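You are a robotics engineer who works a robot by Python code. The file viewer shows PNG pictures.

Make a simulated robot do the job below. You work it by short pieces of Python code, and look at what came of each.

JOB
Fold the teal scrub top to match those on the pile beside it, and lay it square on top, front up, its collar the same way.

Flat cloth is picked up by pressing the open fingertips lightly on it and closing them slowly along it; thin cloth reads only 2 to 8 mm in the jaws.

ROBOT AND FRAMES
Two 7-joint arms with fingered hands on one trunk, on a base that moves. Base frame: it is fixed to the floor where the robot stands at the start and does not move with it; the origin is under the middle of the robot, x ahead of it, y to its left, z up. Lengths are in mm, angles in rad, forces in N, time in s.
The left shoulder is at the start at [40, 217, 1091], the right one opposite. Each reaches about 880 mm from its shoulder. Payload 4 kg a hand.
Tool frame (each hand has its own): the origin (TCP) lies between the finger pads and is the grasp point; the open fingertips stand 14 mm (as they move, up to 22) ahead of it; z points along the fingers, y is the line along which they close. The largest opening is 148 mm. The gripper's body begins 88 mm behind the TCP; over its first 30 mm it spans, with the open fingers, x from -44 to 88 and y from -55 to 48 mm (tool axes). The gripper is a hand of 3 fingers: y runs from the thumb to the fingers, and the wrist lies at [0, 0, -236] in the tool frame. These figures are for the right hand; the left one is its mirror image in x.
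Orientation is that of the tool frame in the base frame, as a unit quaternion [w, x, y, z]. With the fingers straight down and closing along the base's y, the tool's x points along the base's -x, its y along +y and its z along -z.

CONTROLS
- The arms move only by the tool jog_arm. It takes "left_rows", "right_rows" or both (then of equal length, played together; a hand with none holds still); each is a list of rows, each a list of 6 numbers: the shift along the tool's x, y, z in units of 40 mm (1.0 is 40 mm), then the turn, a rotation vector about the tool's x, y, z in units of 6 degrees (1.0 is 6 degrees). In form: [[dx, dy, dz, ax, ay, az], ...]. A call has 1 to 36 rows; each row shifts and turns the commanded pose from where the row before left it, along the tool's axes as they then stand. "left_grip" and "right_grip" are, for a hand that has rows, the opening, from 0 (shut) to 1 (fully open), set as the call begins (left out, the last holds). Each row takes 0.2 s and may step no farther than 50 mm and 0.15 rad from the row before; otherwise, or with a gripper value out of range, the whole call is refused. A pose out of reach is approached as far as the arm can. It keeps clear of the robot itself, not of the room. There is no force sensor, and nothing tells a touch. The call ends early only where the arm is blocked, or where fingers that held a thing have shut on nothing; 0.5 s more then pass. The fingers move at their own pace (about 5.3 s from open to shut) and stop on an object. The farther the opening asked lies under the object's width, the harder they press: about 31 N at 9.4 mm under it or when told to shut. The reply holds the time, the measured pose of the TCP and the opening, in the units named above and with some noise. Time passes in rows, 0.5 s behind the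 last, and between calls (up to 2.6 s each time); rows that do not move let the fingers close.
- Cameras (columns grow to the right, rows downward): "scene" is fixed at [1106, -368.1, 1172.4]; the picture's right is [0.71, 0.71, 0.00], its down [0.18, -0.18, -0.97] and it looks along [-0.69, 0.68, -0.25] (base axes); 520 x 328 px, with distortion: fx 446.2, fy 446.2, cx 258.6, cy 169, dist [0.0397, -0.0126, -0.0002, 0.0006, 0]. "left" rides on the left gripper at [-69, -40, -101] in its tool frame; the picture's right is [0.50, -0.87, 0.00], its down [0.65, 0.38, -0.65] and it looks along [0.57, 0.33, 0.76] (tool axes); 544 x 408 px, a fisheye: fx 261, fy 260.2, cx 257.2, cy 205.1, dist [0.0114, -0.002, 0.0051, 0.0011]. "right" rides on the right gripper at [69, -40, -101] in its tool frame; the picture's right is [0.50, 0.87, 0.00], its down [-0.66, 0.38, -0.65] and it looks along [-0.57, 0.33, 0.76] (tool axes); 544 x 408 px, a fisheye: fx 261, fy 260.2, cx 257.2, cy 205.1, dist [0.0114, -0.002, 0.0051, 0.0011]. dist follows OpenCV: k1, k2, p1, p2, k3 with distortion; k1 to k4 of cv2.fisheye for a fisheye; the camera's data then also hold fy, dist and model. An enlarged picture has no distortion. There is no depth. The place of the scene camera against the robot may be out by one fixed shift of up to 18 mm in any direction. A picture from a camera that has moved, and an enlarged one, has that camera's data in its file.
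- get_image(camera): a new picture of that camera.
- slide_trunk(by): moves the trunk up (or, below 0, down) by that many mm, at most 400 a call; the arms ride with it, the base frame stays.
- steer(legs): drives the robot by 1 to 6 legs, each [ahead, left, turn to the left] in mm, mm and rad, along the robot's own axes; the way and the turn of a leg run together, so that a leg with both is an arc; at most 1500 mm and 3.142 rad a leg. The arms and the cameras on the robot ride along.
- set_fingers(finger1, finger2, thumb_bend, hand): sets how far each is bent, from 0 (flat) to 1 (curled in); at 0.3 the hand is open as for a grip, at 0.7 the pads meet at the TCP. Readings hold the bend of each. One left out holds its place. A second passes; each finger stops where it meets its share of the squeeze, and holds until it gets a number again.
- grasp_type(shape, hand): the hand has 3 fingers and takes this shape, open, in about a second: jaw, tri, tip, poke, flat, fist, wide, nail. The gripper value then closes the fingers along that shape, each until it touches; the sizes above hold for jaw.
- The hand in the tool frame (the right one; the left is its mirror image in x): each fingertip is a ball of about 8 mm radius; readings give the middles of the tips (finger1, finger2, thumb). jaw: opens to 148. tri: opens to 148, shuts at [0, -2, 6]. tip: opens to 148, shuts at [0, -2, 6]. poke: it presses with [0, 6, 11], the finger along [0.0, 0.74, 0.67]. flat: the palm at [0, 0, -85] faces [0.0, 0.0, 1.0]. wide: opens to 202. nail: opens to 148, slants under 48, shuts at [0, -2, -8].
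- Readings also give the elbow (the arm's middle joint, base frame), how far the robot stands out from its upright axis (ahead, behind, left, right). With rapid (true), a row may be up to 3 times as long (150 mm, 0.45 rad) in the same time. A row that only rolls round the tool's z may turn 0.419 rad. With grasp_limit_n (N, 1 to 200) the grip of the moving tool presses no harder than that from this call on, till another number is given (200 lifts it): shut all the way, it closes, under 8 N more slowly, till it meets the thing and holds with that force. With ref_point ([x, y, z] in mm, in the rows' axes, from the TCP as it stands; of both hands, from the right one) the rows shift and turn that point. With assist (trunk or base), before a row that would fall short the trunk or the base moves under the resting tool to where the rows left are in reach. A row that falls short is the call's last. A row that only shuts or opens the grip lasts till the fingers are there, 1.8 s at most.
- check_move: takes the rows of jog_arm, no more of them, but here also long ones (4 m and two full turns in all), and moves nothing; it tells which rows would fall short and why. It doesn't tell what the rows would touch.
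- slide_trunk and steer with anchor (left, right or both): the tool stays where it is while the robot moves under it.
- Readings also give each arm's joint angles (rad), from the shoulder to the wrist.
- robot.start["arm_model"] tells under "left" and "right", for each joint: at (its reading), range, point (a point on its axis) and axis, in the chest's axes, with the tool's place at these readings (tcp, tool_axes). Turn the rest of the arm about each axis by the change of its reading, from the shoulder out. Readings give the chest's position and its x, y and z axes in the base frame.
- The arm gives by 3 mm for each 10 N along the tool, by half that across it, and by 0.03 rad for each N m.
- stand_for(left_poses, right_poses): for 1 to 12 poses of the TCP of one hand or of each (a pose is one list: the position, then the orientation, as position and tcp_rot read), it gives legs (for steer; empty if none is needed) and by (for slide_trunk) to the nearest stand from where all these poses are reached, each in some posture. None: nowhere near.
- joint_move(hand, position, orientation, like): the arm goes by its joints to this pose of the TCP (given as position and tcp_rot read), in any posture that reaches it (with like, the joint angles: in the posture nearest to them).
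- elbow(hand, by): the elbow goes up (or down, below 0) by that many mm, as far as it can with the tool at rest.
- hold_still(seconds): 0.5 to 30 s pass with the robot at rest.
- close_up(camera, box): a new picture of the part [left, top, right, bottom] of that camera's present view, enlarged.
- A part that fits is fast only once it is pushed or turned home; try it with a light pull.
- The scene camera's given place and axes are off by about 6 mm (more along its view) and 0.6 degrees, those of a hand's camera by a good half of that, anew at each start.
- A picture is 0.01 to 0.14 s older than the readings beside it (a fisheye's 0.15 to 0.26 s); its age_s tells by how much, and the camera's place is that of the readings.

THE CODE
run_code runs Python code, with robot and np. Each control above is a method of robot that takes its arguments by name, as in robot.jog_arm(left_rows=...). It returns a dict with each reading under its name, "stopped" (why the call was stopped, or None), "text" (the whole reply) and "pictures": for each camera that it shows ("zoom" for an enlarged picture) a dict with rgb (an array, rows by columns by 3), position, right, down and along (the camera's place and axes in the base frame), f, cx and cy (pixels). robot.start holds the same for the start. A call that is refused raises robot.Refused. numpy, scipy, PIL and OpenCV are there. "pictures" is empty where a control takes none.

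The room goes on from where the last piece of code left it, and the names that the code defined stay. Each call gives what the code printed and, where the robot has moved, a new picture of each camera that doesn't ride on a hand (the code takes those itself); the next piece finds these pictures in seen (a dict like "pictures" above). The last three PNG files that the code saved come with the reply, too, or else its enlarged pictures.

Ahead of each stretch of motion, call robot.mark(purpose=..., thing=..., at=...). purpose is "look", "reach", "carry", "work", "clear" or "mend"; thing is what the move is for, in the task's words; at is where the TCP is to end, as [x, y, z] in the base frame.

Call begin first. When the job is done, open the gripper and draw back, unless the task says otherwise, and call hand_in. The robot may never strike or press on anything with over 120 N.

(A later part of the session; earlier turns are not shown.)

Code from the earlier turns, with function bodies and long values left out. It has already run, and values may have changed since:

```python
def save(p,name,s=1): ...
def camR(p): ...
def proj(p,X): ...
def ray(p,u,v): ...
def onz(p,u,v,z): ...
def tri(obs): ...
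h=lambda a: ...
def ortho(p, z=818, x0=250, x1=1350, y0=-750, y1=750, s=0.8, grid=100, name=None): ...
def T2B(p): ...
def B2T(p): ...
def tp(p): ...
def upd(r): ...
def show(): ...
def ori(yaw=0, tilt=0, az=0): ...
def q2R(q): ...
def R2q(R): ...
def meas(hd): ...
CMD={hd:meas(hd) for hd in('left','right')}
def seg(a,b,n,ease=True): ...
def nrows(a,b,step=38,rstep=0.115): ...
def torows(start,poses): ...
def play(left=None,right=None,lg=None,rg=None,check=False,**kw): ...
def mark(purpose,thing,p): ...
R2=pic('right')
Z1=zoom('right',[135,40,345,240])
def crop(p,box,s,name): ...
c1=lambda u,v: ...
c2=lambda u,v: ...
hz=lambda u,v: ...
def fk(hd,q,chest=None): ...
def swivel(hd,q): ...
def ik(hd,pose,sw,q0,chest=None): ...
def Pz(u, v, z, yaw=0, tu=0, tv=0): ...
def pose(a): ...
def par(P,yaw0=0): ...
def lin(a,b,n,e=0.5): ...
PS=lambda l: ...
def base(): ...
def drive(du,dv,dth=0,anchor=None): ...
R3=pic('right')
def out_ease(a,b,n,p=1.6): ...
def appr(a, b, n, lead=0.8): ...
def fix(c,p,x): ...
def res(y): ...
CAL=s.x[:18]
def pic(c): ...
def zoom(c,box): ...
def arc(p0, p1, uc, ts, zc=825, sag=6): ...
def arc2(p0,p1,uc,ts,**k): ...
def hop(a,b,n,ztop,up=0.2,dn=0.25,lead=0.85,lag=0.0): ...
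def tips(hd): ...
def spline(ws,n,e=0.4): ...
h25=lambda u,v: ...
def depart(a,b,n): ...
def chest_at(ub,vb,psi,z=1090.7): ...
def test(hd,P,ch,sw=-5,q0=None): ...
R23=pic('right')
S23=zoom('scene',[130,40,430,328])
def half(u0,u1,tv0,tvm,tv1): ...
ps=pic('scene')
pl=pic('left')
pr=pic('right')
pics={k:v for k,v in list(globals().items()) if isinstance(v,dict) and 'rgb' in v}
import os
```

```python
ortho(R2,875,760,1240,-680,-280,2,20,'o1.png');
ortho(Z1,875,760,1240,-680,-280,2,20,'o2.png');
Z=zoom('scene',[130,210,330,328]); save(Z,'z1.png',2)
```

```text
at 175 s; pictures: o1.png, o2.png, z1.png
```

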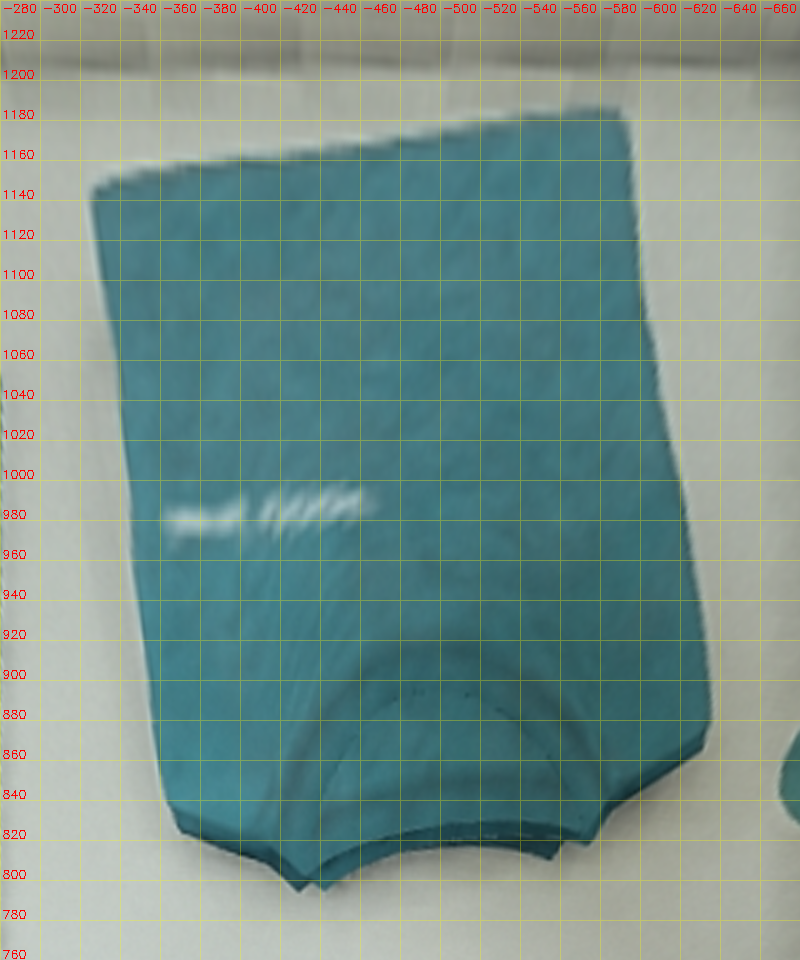

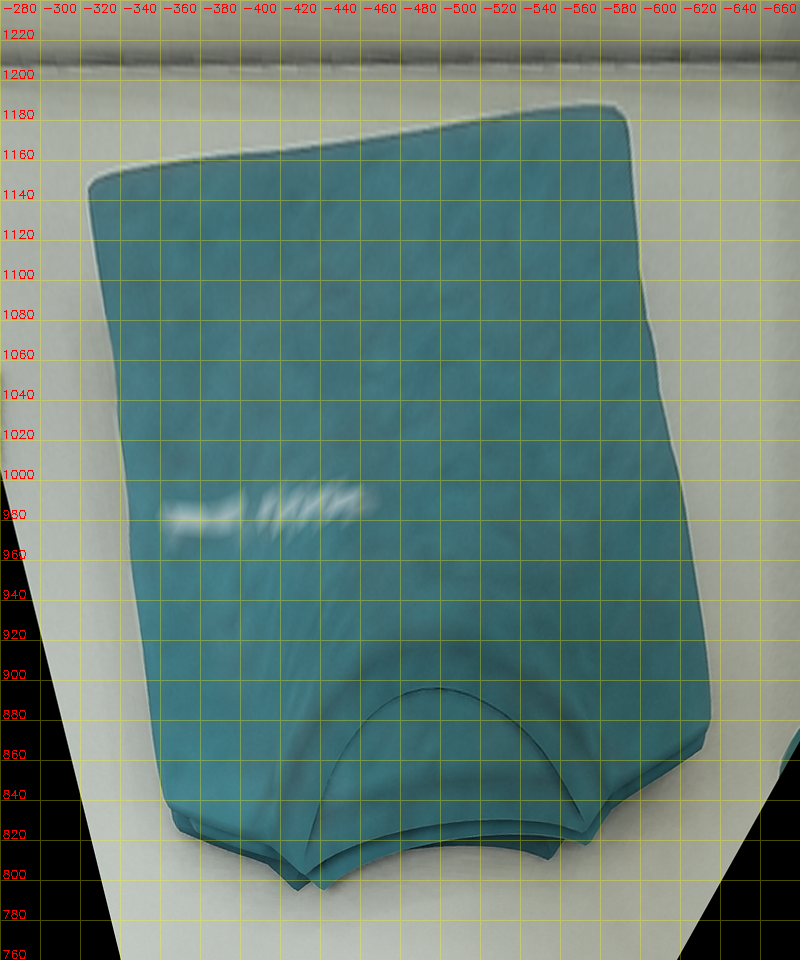

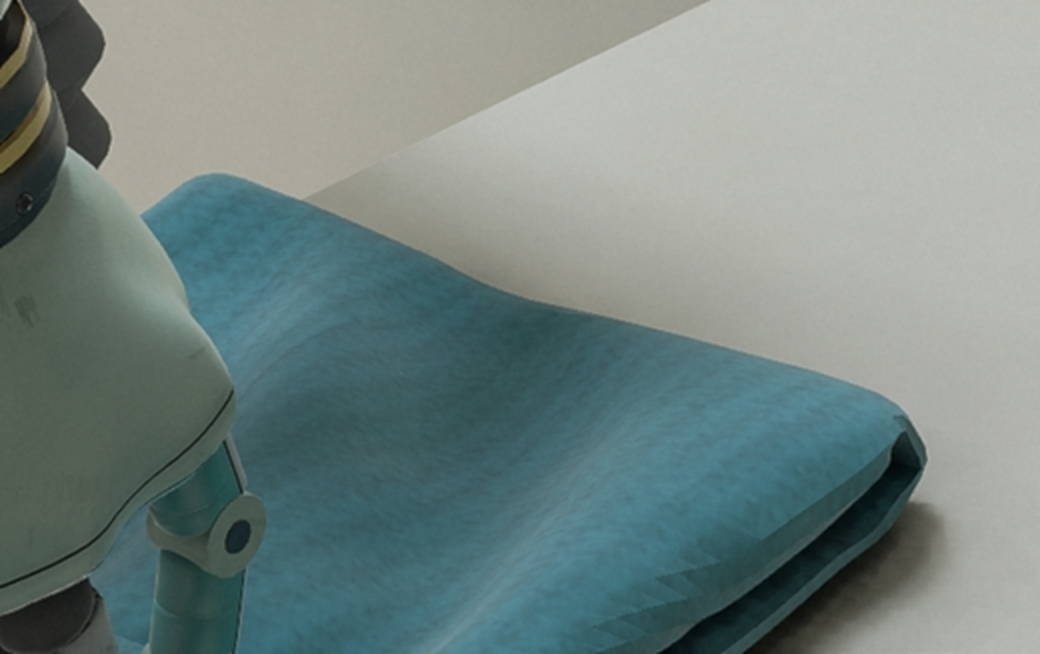

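```python
aL=par(CMD['left'],60); aR=par(CMD['right'],60); print(aL.round(1),aR.round(1))
def way(a,pts,u1,lean1):
    ws=[a]
    for i,(v,z) in enumerate(pts):
        f=(i+1)/len(pts); ws.append(Pz(a[0]+(u1-a[0])*f,v,z,a[3],a[4],a[5]+(lean1-a[5])*min(1,2*f)))
    return ws
pts=[(-255,935),(-200,1030),(-115,1100),(-30,1125),(45,1115)]
Lw=spline(way(aL,pts,515,14),20,0.5); Rw=spline(way(aR,pts,702,22),20,0.5)
r=play(left=PS(Lw),right=PS(Rw),check=True)
```

```text
[ 517. -280.  862.   60.    0.    6.] [ 705. -280.  862.   60.    0.   14.]
every row is in reach
left fingertips at the last pose, as now bent (base frame): [[500.0, 142.0, 1113.0], [496.0, 128.0, 1108.0], [513.0, 129.0, 1109.0]]
right fingertips at the last pose, as now bent (base frame): [[673.0, 158.0, 1109.0], [679.0, 175.0, 1113.0], [688.0, 165.0, 1109.0]]
at 175 s; pictures: scene
```

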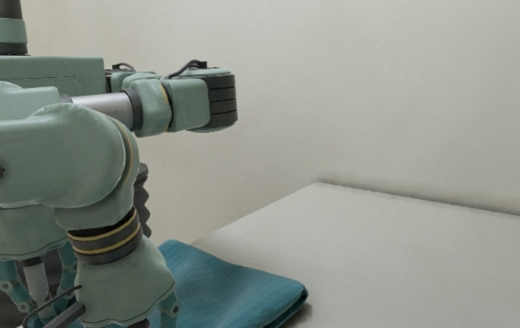

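```python
mark('mend','teal scrub top: raise the collar half, its fold rolled too far',[515,45,1115])
r=play(left=PS(Lw),right=PS(Rw)); show()
ps=pic('scene'); pl=pic('left'); pr=pic('right')
save(ps,'s.png',2); save(pl,'l.png',2); save(pr,'r.png',2)
```

```text
left err [ 0.1 -1.6  0.6] rot [ 0.2  0.  -0.3]
right err [-0.4 -2.6  0. ] rot [ 0.1  0.  -0.1]
t 180.5 base uv [ 190. -131.] head 0.053 out [570.0, 280.0, 440.0, 280.0] chest z 1089.6 stopped None
left [ 515.1   43.4 1115.6] w 9.5 elbow [ 464.  257. 1303.] q [2.264, 0.527, -1.517, 2.021, -1.824, 2.449, 0.012]
right [ 701.6   42.4 1115. ] w 3.5 elbow [ 572. -278. 1236.] q [1.969, -0.059, -1.386, 0.995, -1.77, 1.876, 1.138]
at 181 s; pictures: scene, s.png, l.png, r.png
```

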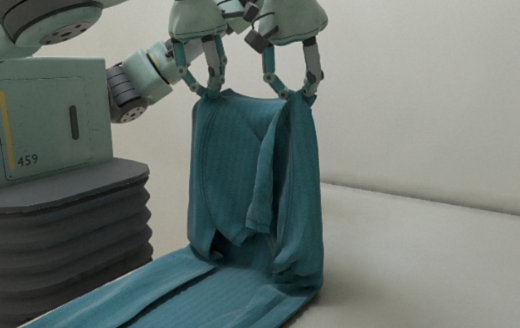

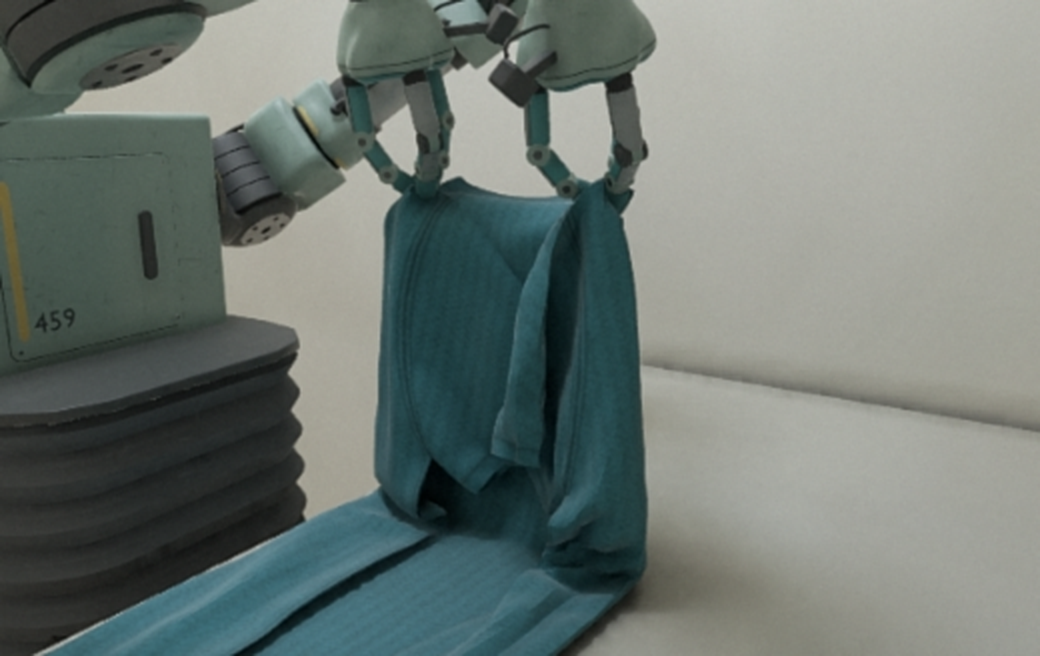

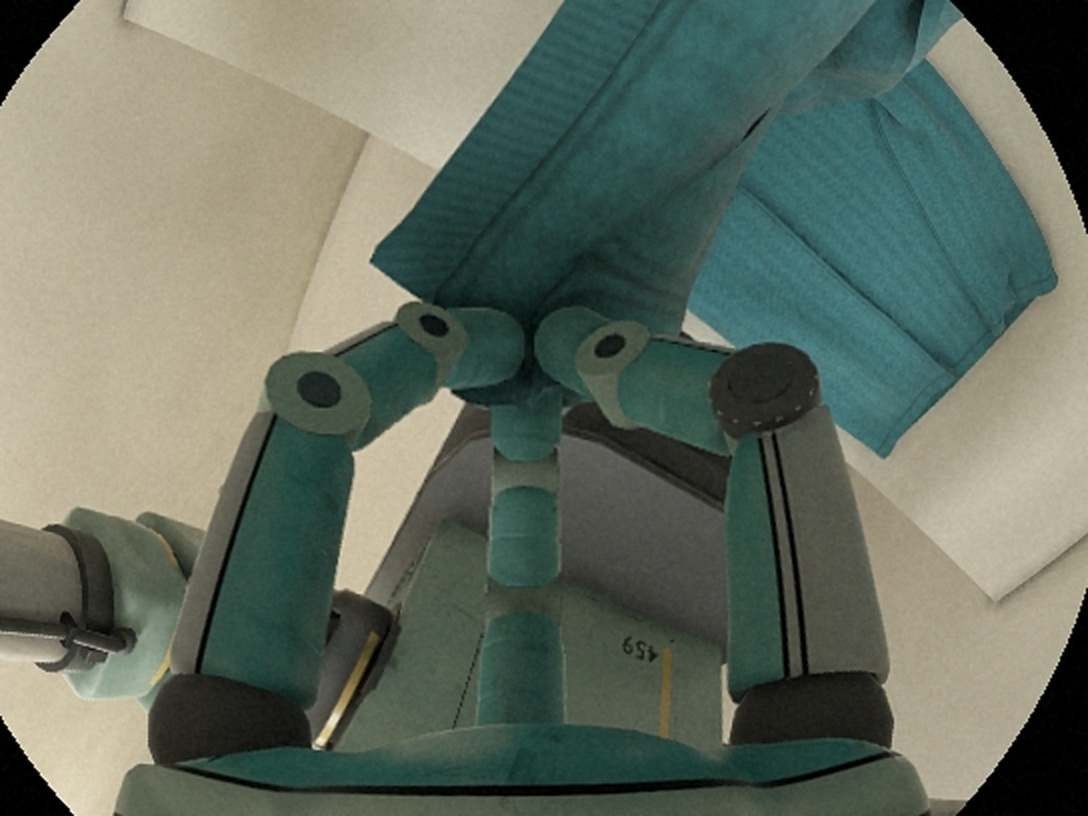

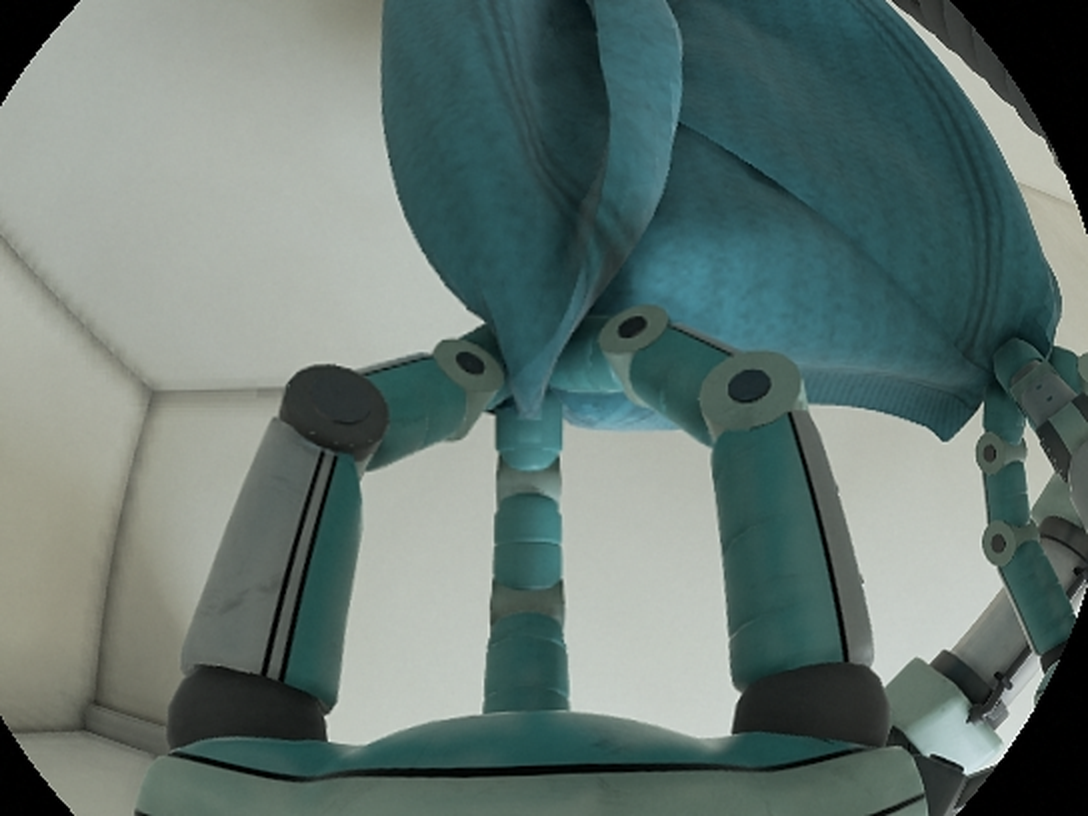

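```python
S25,L25,R25=ps,pl,pr
Z25=zoom('scene',[150,70,350,328]); save(Z25,'z1.png',2)
save(S23,'z2.png',2); save(R23,'z3.png',2)
```

```text
at 181 s; pictures: z1.png, z2.png, z3.png
```

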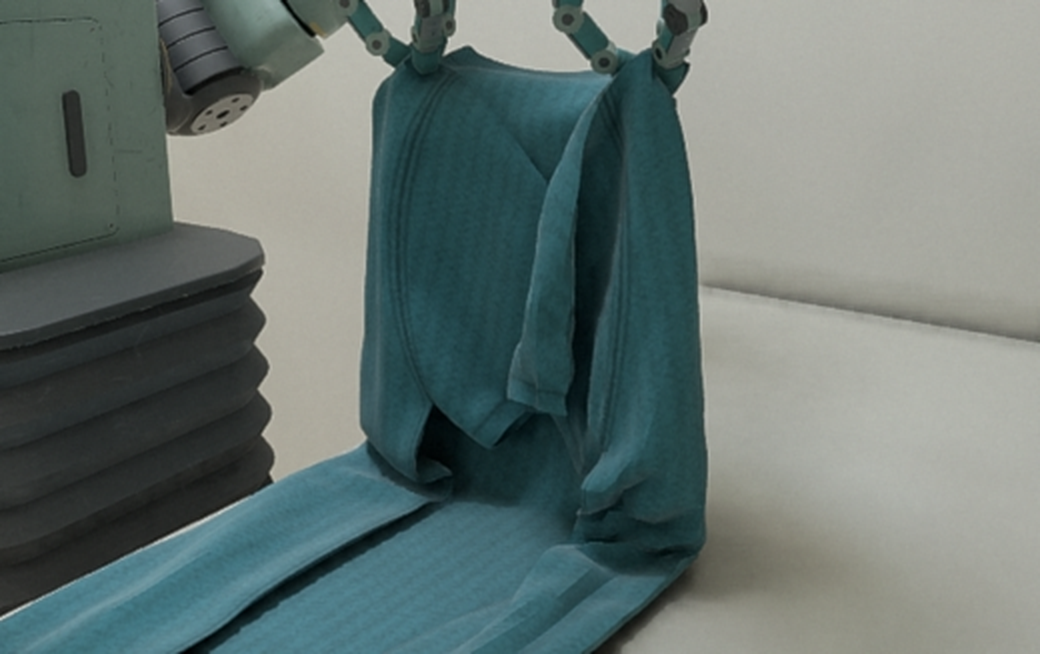

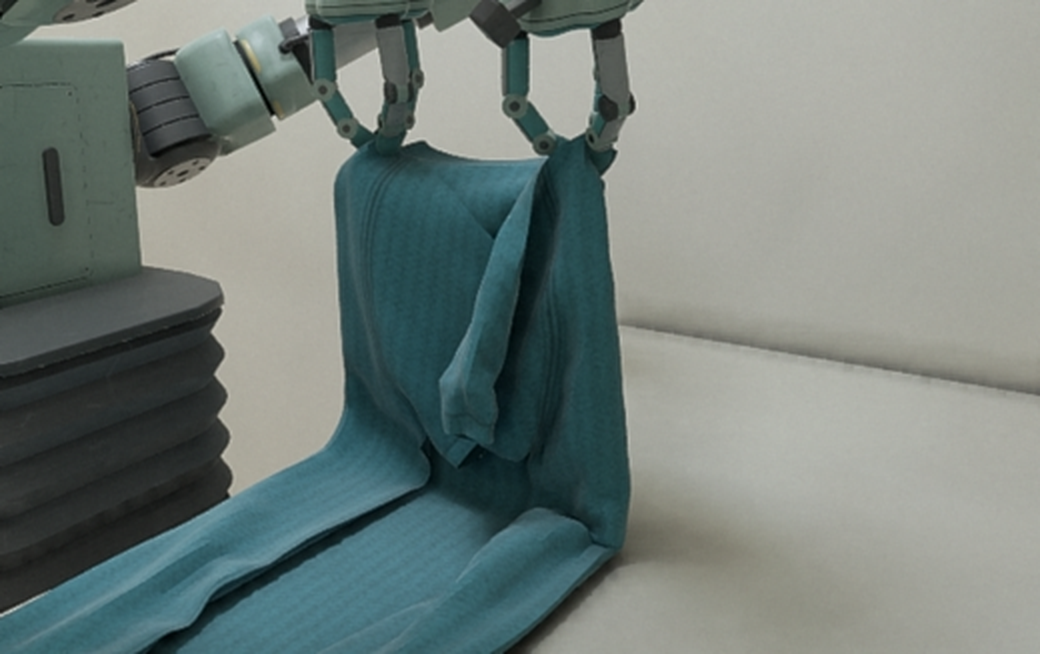

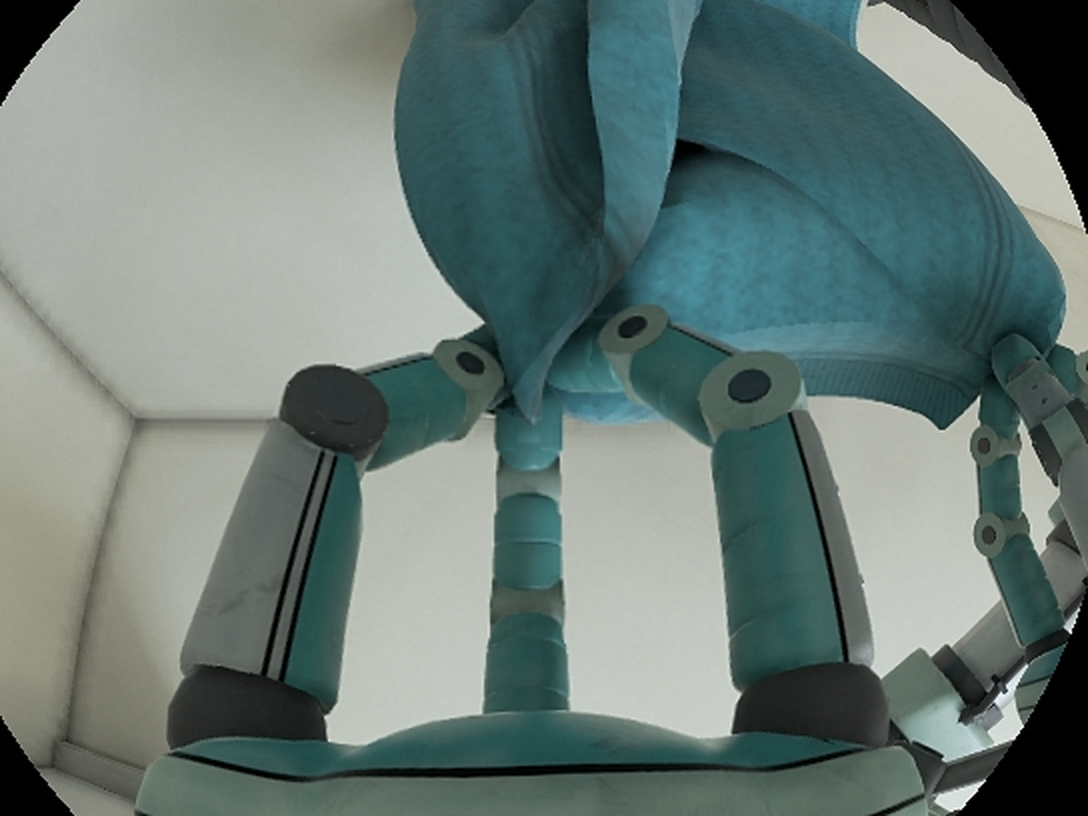

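```python
for nm,p in (('hem near',(886,458)),('hem far',(1056,286))):
    print(nm,onz(L25,*hz(*p),825).round())
print('foot far',onz(Z25,*hz(703,552),828).round(),onz(Z25,*hz(680,578),822).round(),'foot near',onz(Z25,*hz(365,443),830).round())
print('kink far',onz(Z25,*hz(570,547),835).round(),'kink near',onz(Z25,*hz(440,500),832).round())
print('before: foot far',onz(S23,*hz(620,548),826).round())
ortho(L25,825,440,800,-380,40,2,20,'ol.png');ortho(Z25,825,440,800,-200,120,2,20,'or.png');
```

```text
hem near [ 489. -329.  825.]
hem far [ 729. -329.  825.]
foot far [757.  10. 828.] [755. -15. 822.] foot near [481.  11. 830.]
kink far [694. -40. 835.] kink near [587. -32. 832.]
before: foot far [748.  33. 826.]
at 181 s; pictures: ol.png, or.png
```

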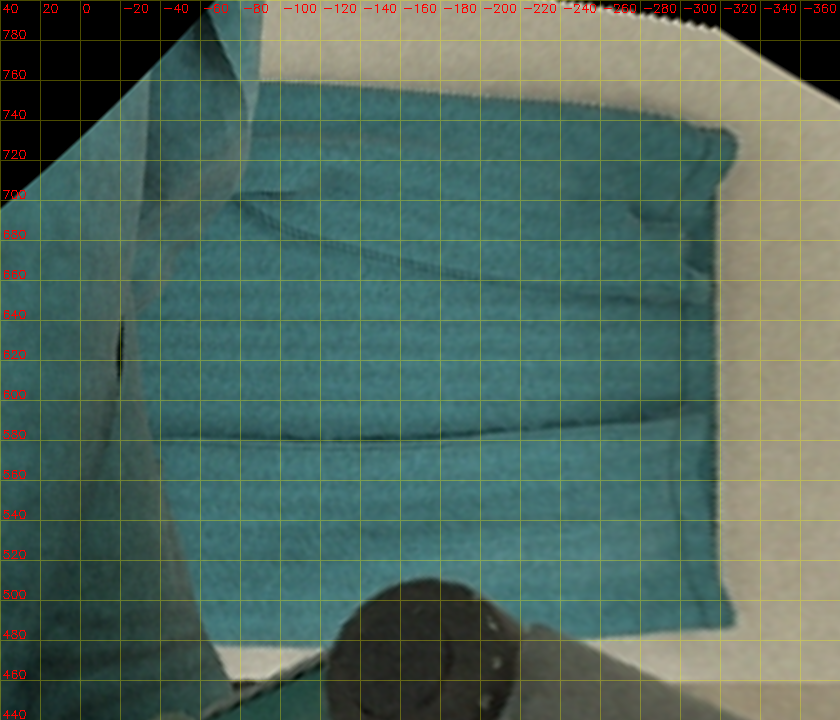

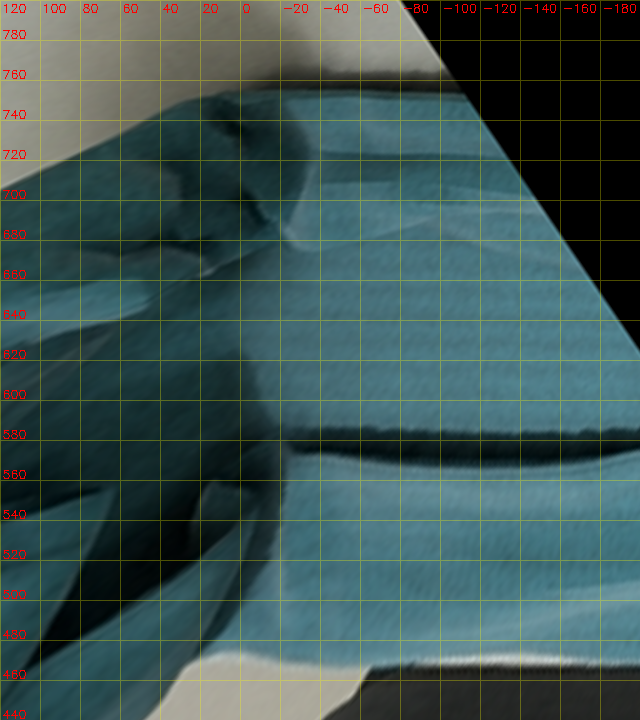

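```python
aL=par(CMD['left'],60); aR=par(CMD['right'],60)
bL=Pz(517,-215,876,60,0,20); bR=Pz(705,-215,876,60,0,26)
Lw=spline([aL,(aL+bL)/2+Pz(0,-8,10),bL],18,0.5); Rw=spline([aR,(aR+bR)/2+Pz(0,-8,10),bR],18,0.5)
c=robot.check_move(left_rows=torows(CMD['left'],PS(Lw)),right_rows=torows(CMD['right'],PS(Rw))); print(c['text'][:300])
if c['text'].startswith('every row'):
    mark('work','teal scrub top: fold the collar half onto the hem half',bL[:3])
    r=play(left=PS(Lw),right=PS(Rw)); show()
    ps=pic('scene'); pl=pic('left'); pr=pic('right')
    Z26=zoom('scene',[130,210,330,328]); save(Z26,'s.png',2); save(pr,'r.png',2); ortho(pl,845,440,800,-380,40,2,20,'ol.png')
```

```text
every row is in reach
left fingertips at the last pose, as now bent (base frame): [[548.0, -113.0, 874.0], [544.0, -127.0, 869.0], [560.0, -125.0, 869.0]]
right fingertips at the last pose, as now bent (base frame): [[721.0, -96.0, 871.0], [727.0, -80.0, 874.0], [736.0, -89.0, 869.0]]
left err [ 0.6 -1.8  0.8] rot [-0.  -0.1  0.1]
right err [-0.2 -2.2 -0.1] rot [ 0.1  0.1 -0.1]
t 186.1 base uv [ 190. -131.] head 0.053 out [560.0, 280.0, 280.0, 510.0] chest z 1091.4 stopped None
left [ 517.6 -216.8  876.8] w 9.5 elbow [ 565.  -24. 1141.] q [1.723, -0.276, -1.677, 1.669, -2.1, 2.171, 0.593]
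right [ 704.8 -217.2  875.9] w 3.5 elbow [ 546. -550. 1058.] q [1.435, 0.723, -1.372, 1.777, -1.894, 1.536, 1.152]
at 186 s; pictures: scene, s.png, r.png, ol.png
```

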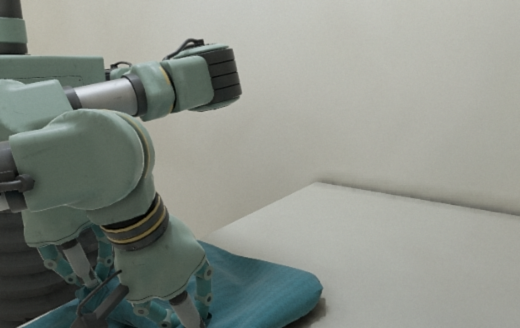

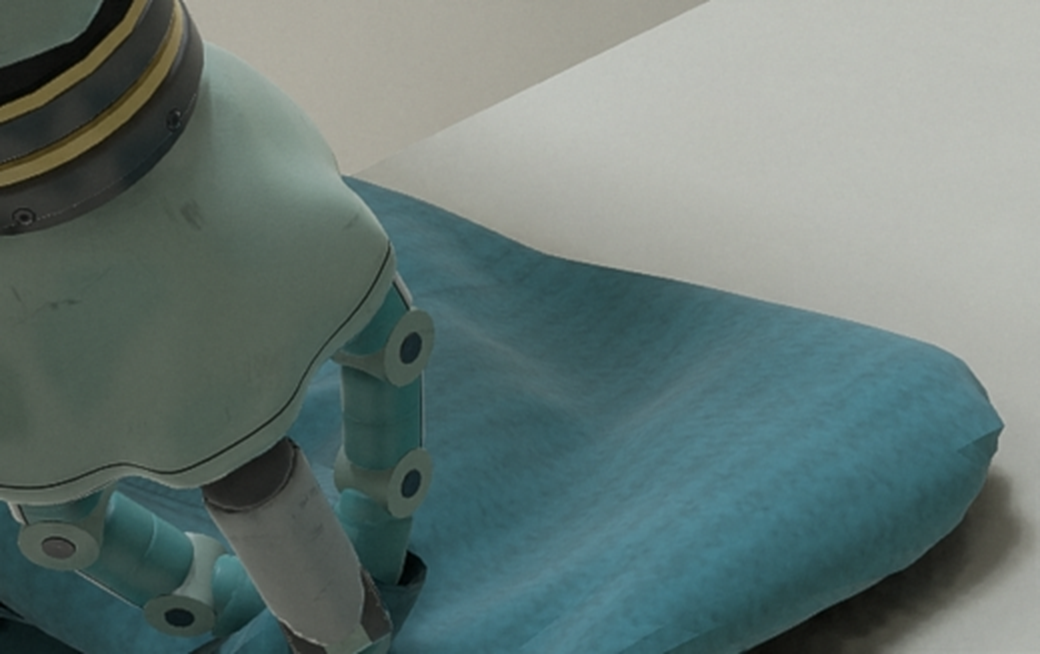

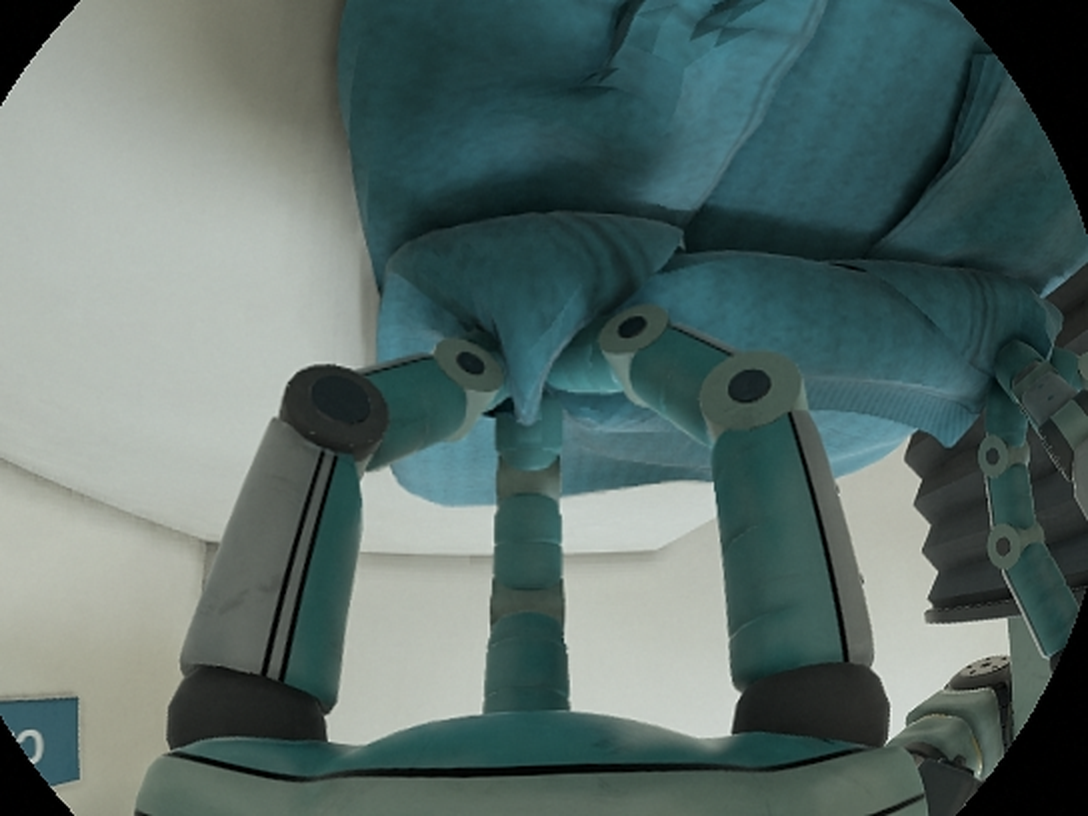

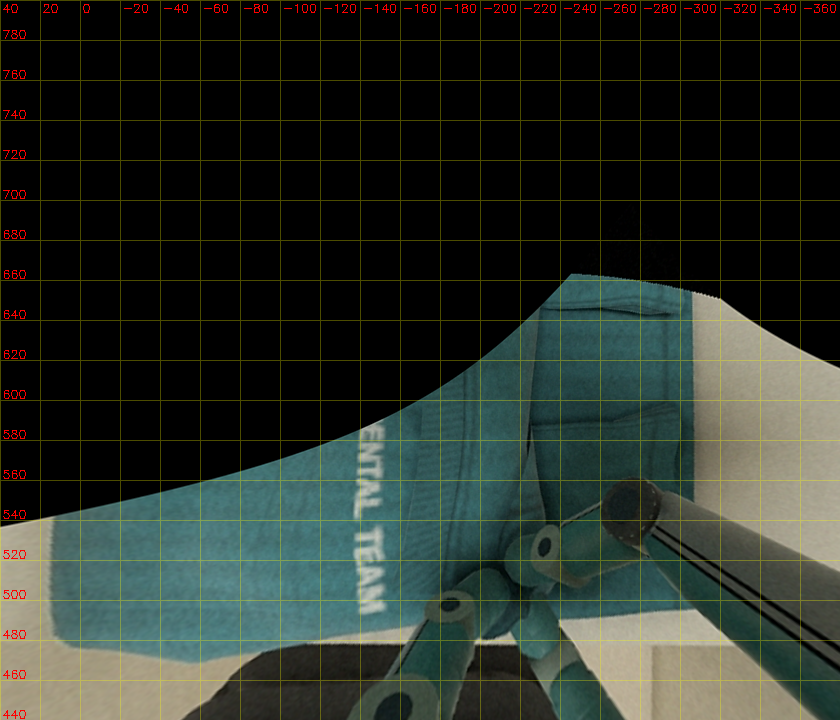

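```python
aL=par(CMD['left'],60); aR=par(CMD['right'],60)
bL=Pz(517,-247,865,60,0,15); bR=Pz(705,-247,865,60,0,24)
Lw=lin(aL,bL,5,0.6); Rw=lin(aR,bR,5,0.6)
c=robot.check_move(left_rows=torows(CMD['left'],PS(Lw)),right_rows=torows(CMD['right'],PS(Rw))); print(c['text'][:100])
if c['text'].startswith('every row'):
    mark('work','teal scrub top: fold the collar half onto the hem half',bL[:3])
    r=play(left=PS(Lw),right=PS(Rw)); show()
    ps=pic('scene'); pl=pic('left'); pr=pic('right')
    Z27=zoom('scene',[130,210,330,328]); save(Z27,'s.png',2); save(pr,'r.png',2); ortho(pl,845,440,800,-380,40,2,20,'ol.png')
    print(tips('left'),tips('right'))
```

```text
every row is in reach
left fingertips at the last pose, as now bent (base frame): [[554.0, -145.0, 8
left err [ 1.  -1.3  0.3] rot [ 0.2 -0.2  0.2]
right err [-0.7 -2.3 -0.4] rot [ 0.2  0.1 -0.2]
t 187.7 base uv [ 190. -131.] head 0.053 out [560.0, 280.0, 280.0, 530.0] chest z 1091.5 stopped None
left [ 518.  -248.3  865.3] w 9.5 elbow [ 564.  -35. 1126.] q [1.677, -0.309, -1.655, 1.621, -2.128, 2.108, 0.625]
right [ 704.3 -249.3  864.6] w 3.5 elbow [ 534. -567. 1059.] q [1.431, 0.78, -1.395, 1.777, -1.894, 1.553, 1.089]
[[ 519.9 -240.1  862.7]
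 [ 513.1 -251.7  858. ]
 [ 530.3 -253.7  859.5]] [[ 693.  -252.7  860.1]
 [ 701.6 -238.3  863.8]
 [ 708.1 -248.3  857.8]]
at 188 s; pictures: scene, s.png, r.png, ol.png
```

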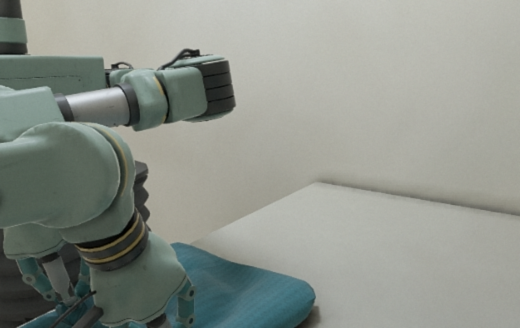

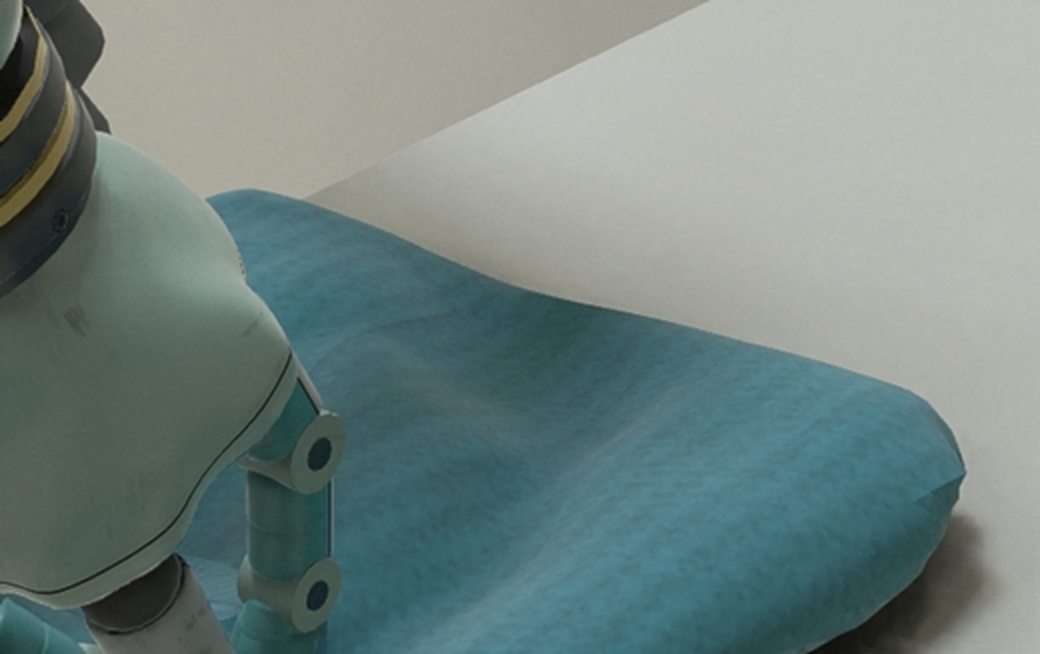

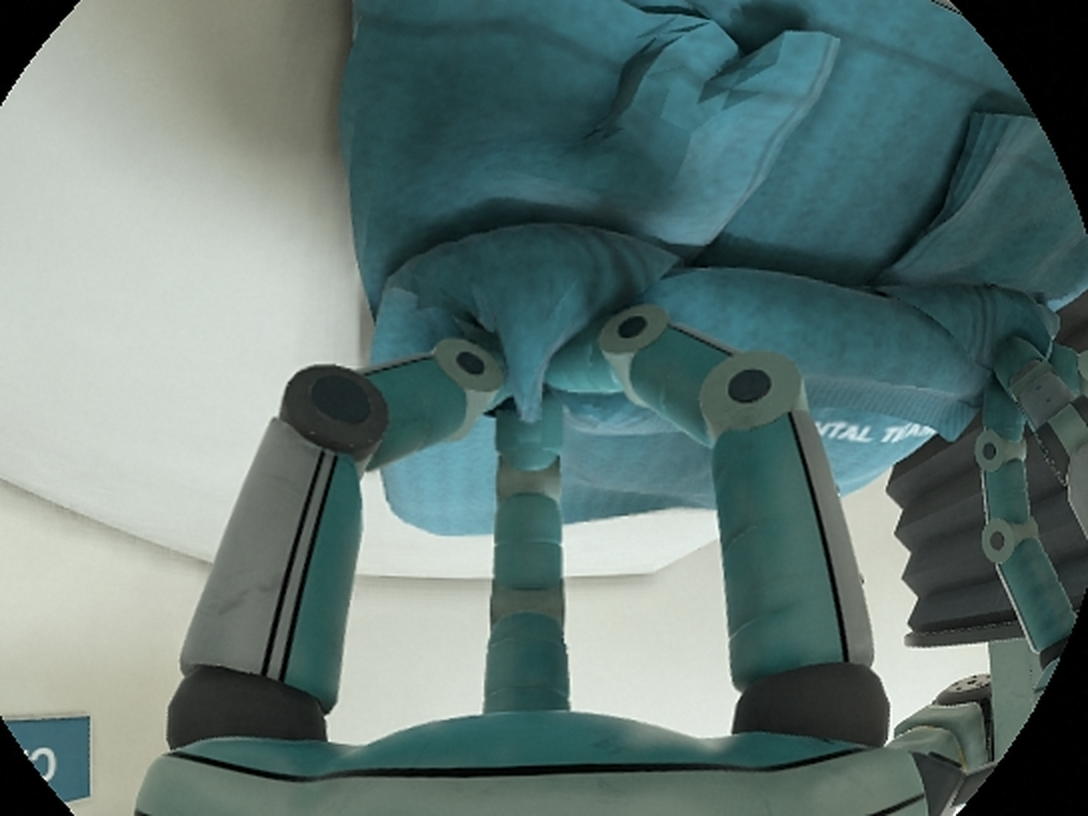

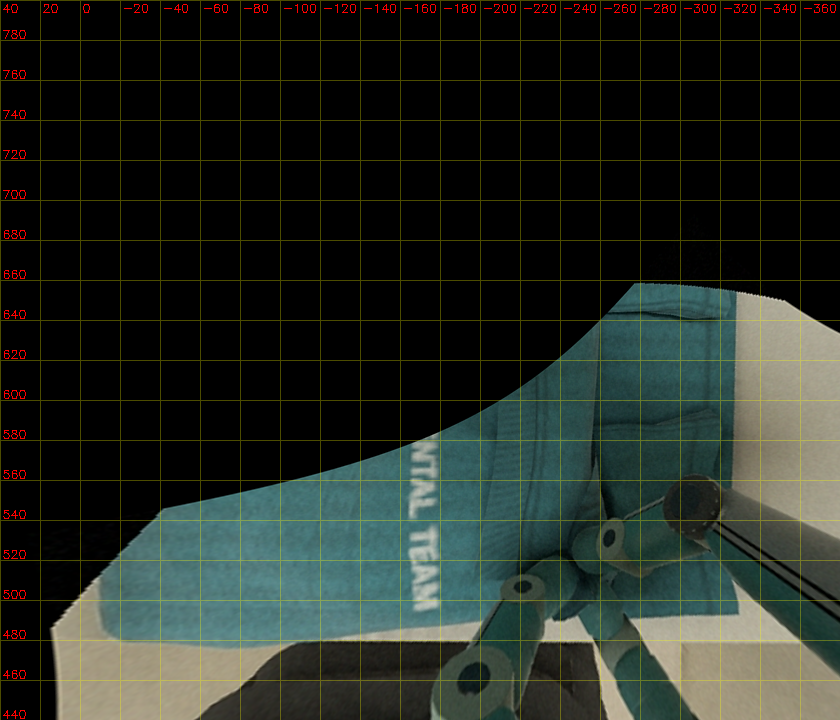

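```python
aL=par(CMD['left'],60); aR=par(CMD['right'],60)
def arc(a,lean):
    return spline([a,Pz(a[0],-243,915,60,0,lean),Pz(a[0],-247,958,60,0,lean)],6,0.6)
Lw=arc(aL,15); Rw=arc(aR,24)
c=robot.check_move(left_rows=torows(CMD['left'],PS(Lw)),right_rows=torows(CMD['right'],PS(Rw))); print(c['text'][:100])
if c['text'].startswith('every row'):
    mark('work','teal scrub top: roll the half fold until the collar covers the hem',Lw[-1][:3])
    r=play(left=PS(Lw),right=PS(Rw)); show()
    ps=pic('scene'); pl=pic('left'); pr=pic('right')
    Z28=zoom('scene',[100,190,330,328]); save(Z28,'s.png',2); save(pr,'r.png',2); ortho(pl,822,440,800,-400,40,2,20,'ol.png')
```

```text
every row is in reach
left fingertips at the last pose, as now bent (base frame): [[554.0, -145.0, 9
left err [ 0.6 -1.8  0.1] rot [ 0.2 -0.2  0.2]
right err [-0.2 -2.1 -0.3] rot [ 0.2  0.1 -0.2]
t 192.7 base uv [ 190. -131.] head 0.053 out [560.0, 280.0, 280.0, 520.0] chest z 1090.3 stopped None
left [ 517.6 -248.8  958.1] w 9.5 elbow [ 551.  -32. 1193.] q [1.873, -0.295, -1.529, 1.578, -2.018, 2.225, 0.51]
right [ 704.8 -249.1  957.7] w 3.5 elbow [ 539. -562. 1110.] q [1.614, 0.763, -1.358, 1.744, -1.82, 1.726, 1.054]
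at 193 s; pictures: scene, s.png, r.png, ol.png
```

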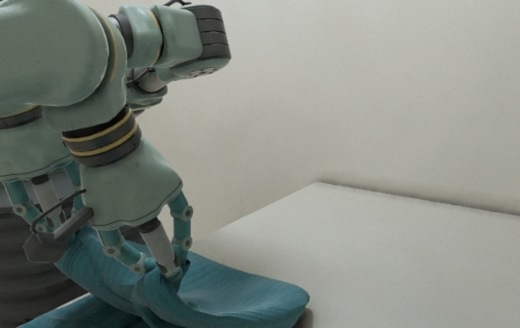

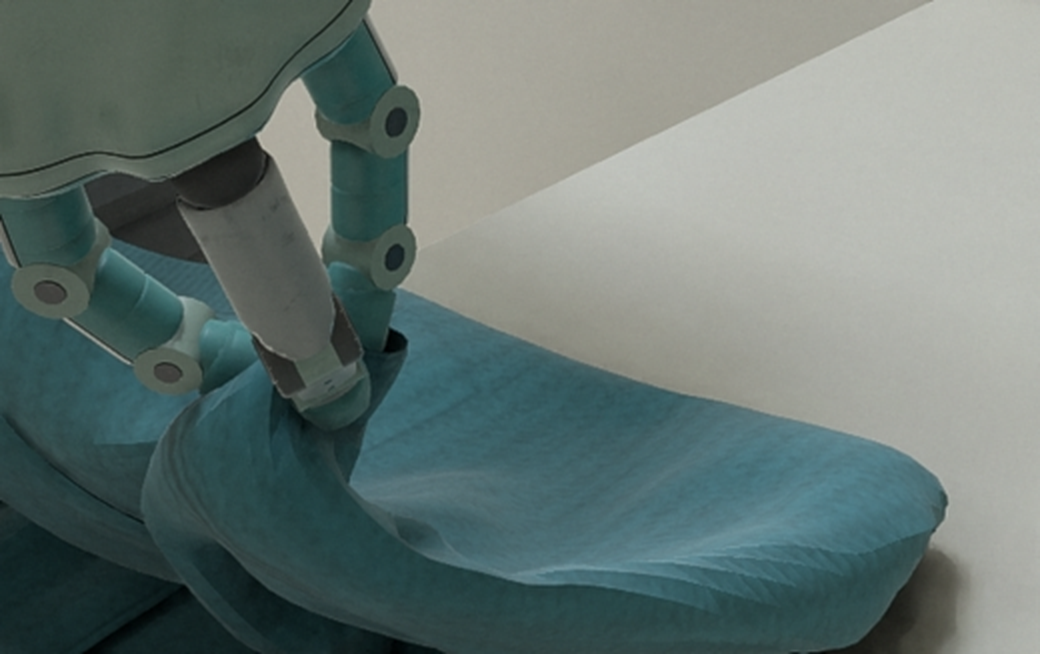

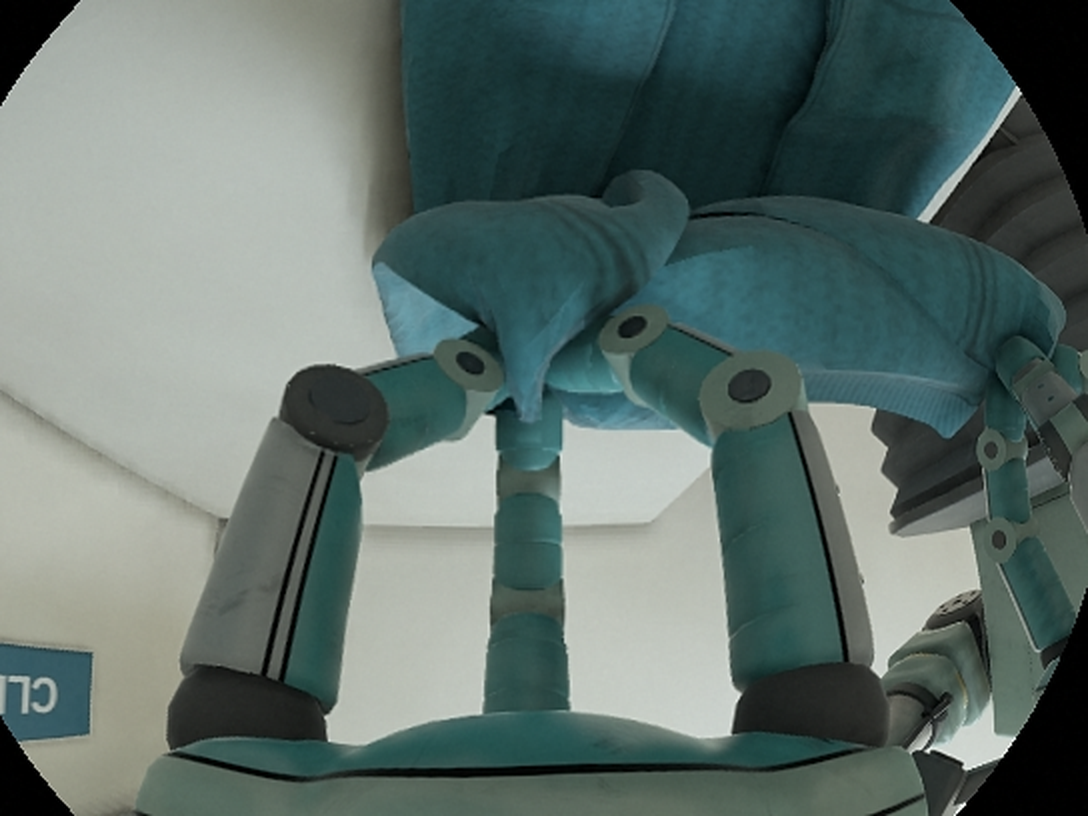

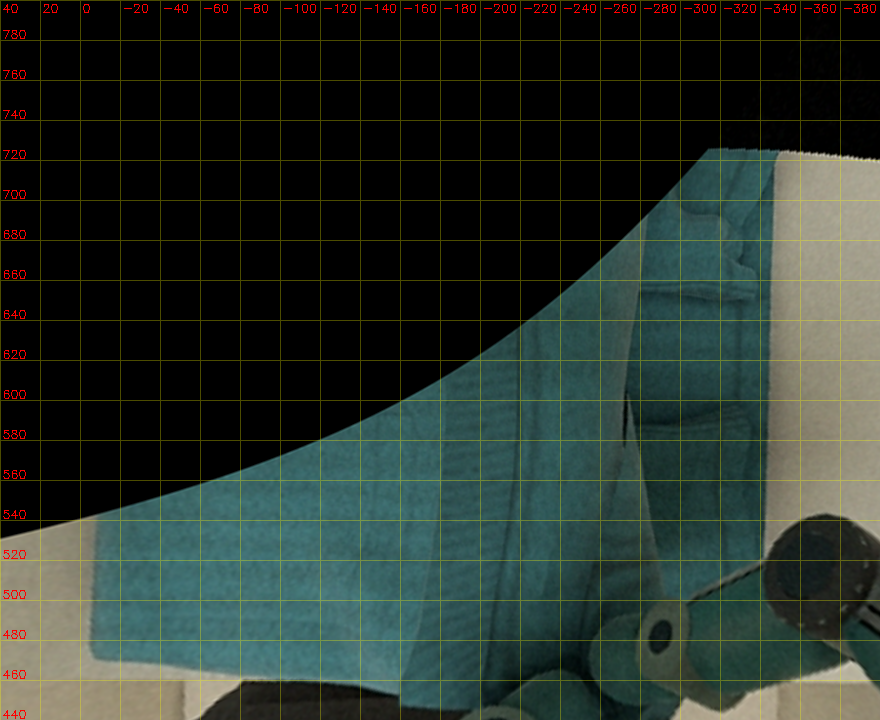

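```python
aL=par(CMD['left'],60); aR=par(CMD['right'],60)
def dn(a,lean): return spline([a,Pz(a[0],-262,915,60,0,(a[5]+lean)/2),Pz(a[0],-268,870,60,0,lean)],6,0.6)
Lw=dn(aL,8); Rw=dn(aR,12)
def sw(a):
    b=a.copy(); b[2]+=1
    return lin(a,b,4)+spline([b,Pz(a[0],-290,874,60,0,-5),Pz(a[0],-340,876,60,0,-15)],9,0.5)
Ls=sw(Lw[-1]); Rs=sw(Rw[-1])
c=robot.check_move(left_rows=torows(CMD['left'],PS(Lw+Ls)),right_rows=torows(CMD['right'],PS(Rw+Rs))); print(c['text'][:100])
if c['text'].startswith('every row'):
    mark('work','teal scrub top: set the shoulders down on the hem',Lw[-1][:3])
    r=play(left=PS(Lw),right=PS(Rw))
    mark('work','teal scrub top: let go and stroke the collar flat',Ls[-1][:3])
    r=play(left=PS(Ls),right=PS(Rs),lg=0.3,rg=0.3); show()
    ps=pic('scene'); pl=pic('left'); pr=pic('right')
    save(pl,'l.png',2); save(pr,'r.png',2); ortho(pl,845,440,800,-420,40,2,20,'ol.png'); print(tips('left'),tips('right'))
```

```text
every row is in reach
left fingertips at the last pose, as now bent (base frame): [[571.0, -239.0, 8
left err [ 0.2 -1.7  0.6] rot [ 0.1 -0.   0.1]
right err [-0.2 -2.3 -0.4] rot [ 0.1 -0.2 -0.2]
left err [ 0.6 -2.  -0.1] rot [ 0.1 -0.1 -0. ]
right err [-0.4 -2.2 -1. ] rot [ 0.2 -0.1 -0. ]
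t 198.1 base uv [ 190. -131.] head 0.053 out [570.0, 280.0, 280.0, 480.0] chest z 1095.1 stopped None
left [ 517.6 -342.   875.9] w 43.5 elbow [ 572.  -10. 1062.] q [1.464, -0.236, -1.443, 1.728, -2.302, 1.799, 0.806]
right [ 704.6 -342.2  875. ] w 43.0 elbow [ 562. -518. 1151.] q [1.773, 0.62, -1.841, 1.758, -2.204, 1.997, 1.028]
[[ 517.  -313.8  862.6]
 [ 492.  -357.7  873.6]
 [ 543.8 -358.2  874. ]] [[ 678.2 -357.6  873.3]
 [ 704.6 -314.6  861.6]
 [ 730.2 -358.3  872.6]]
at 198 s; pictures: scene, l.png, r.png, ol.png
```

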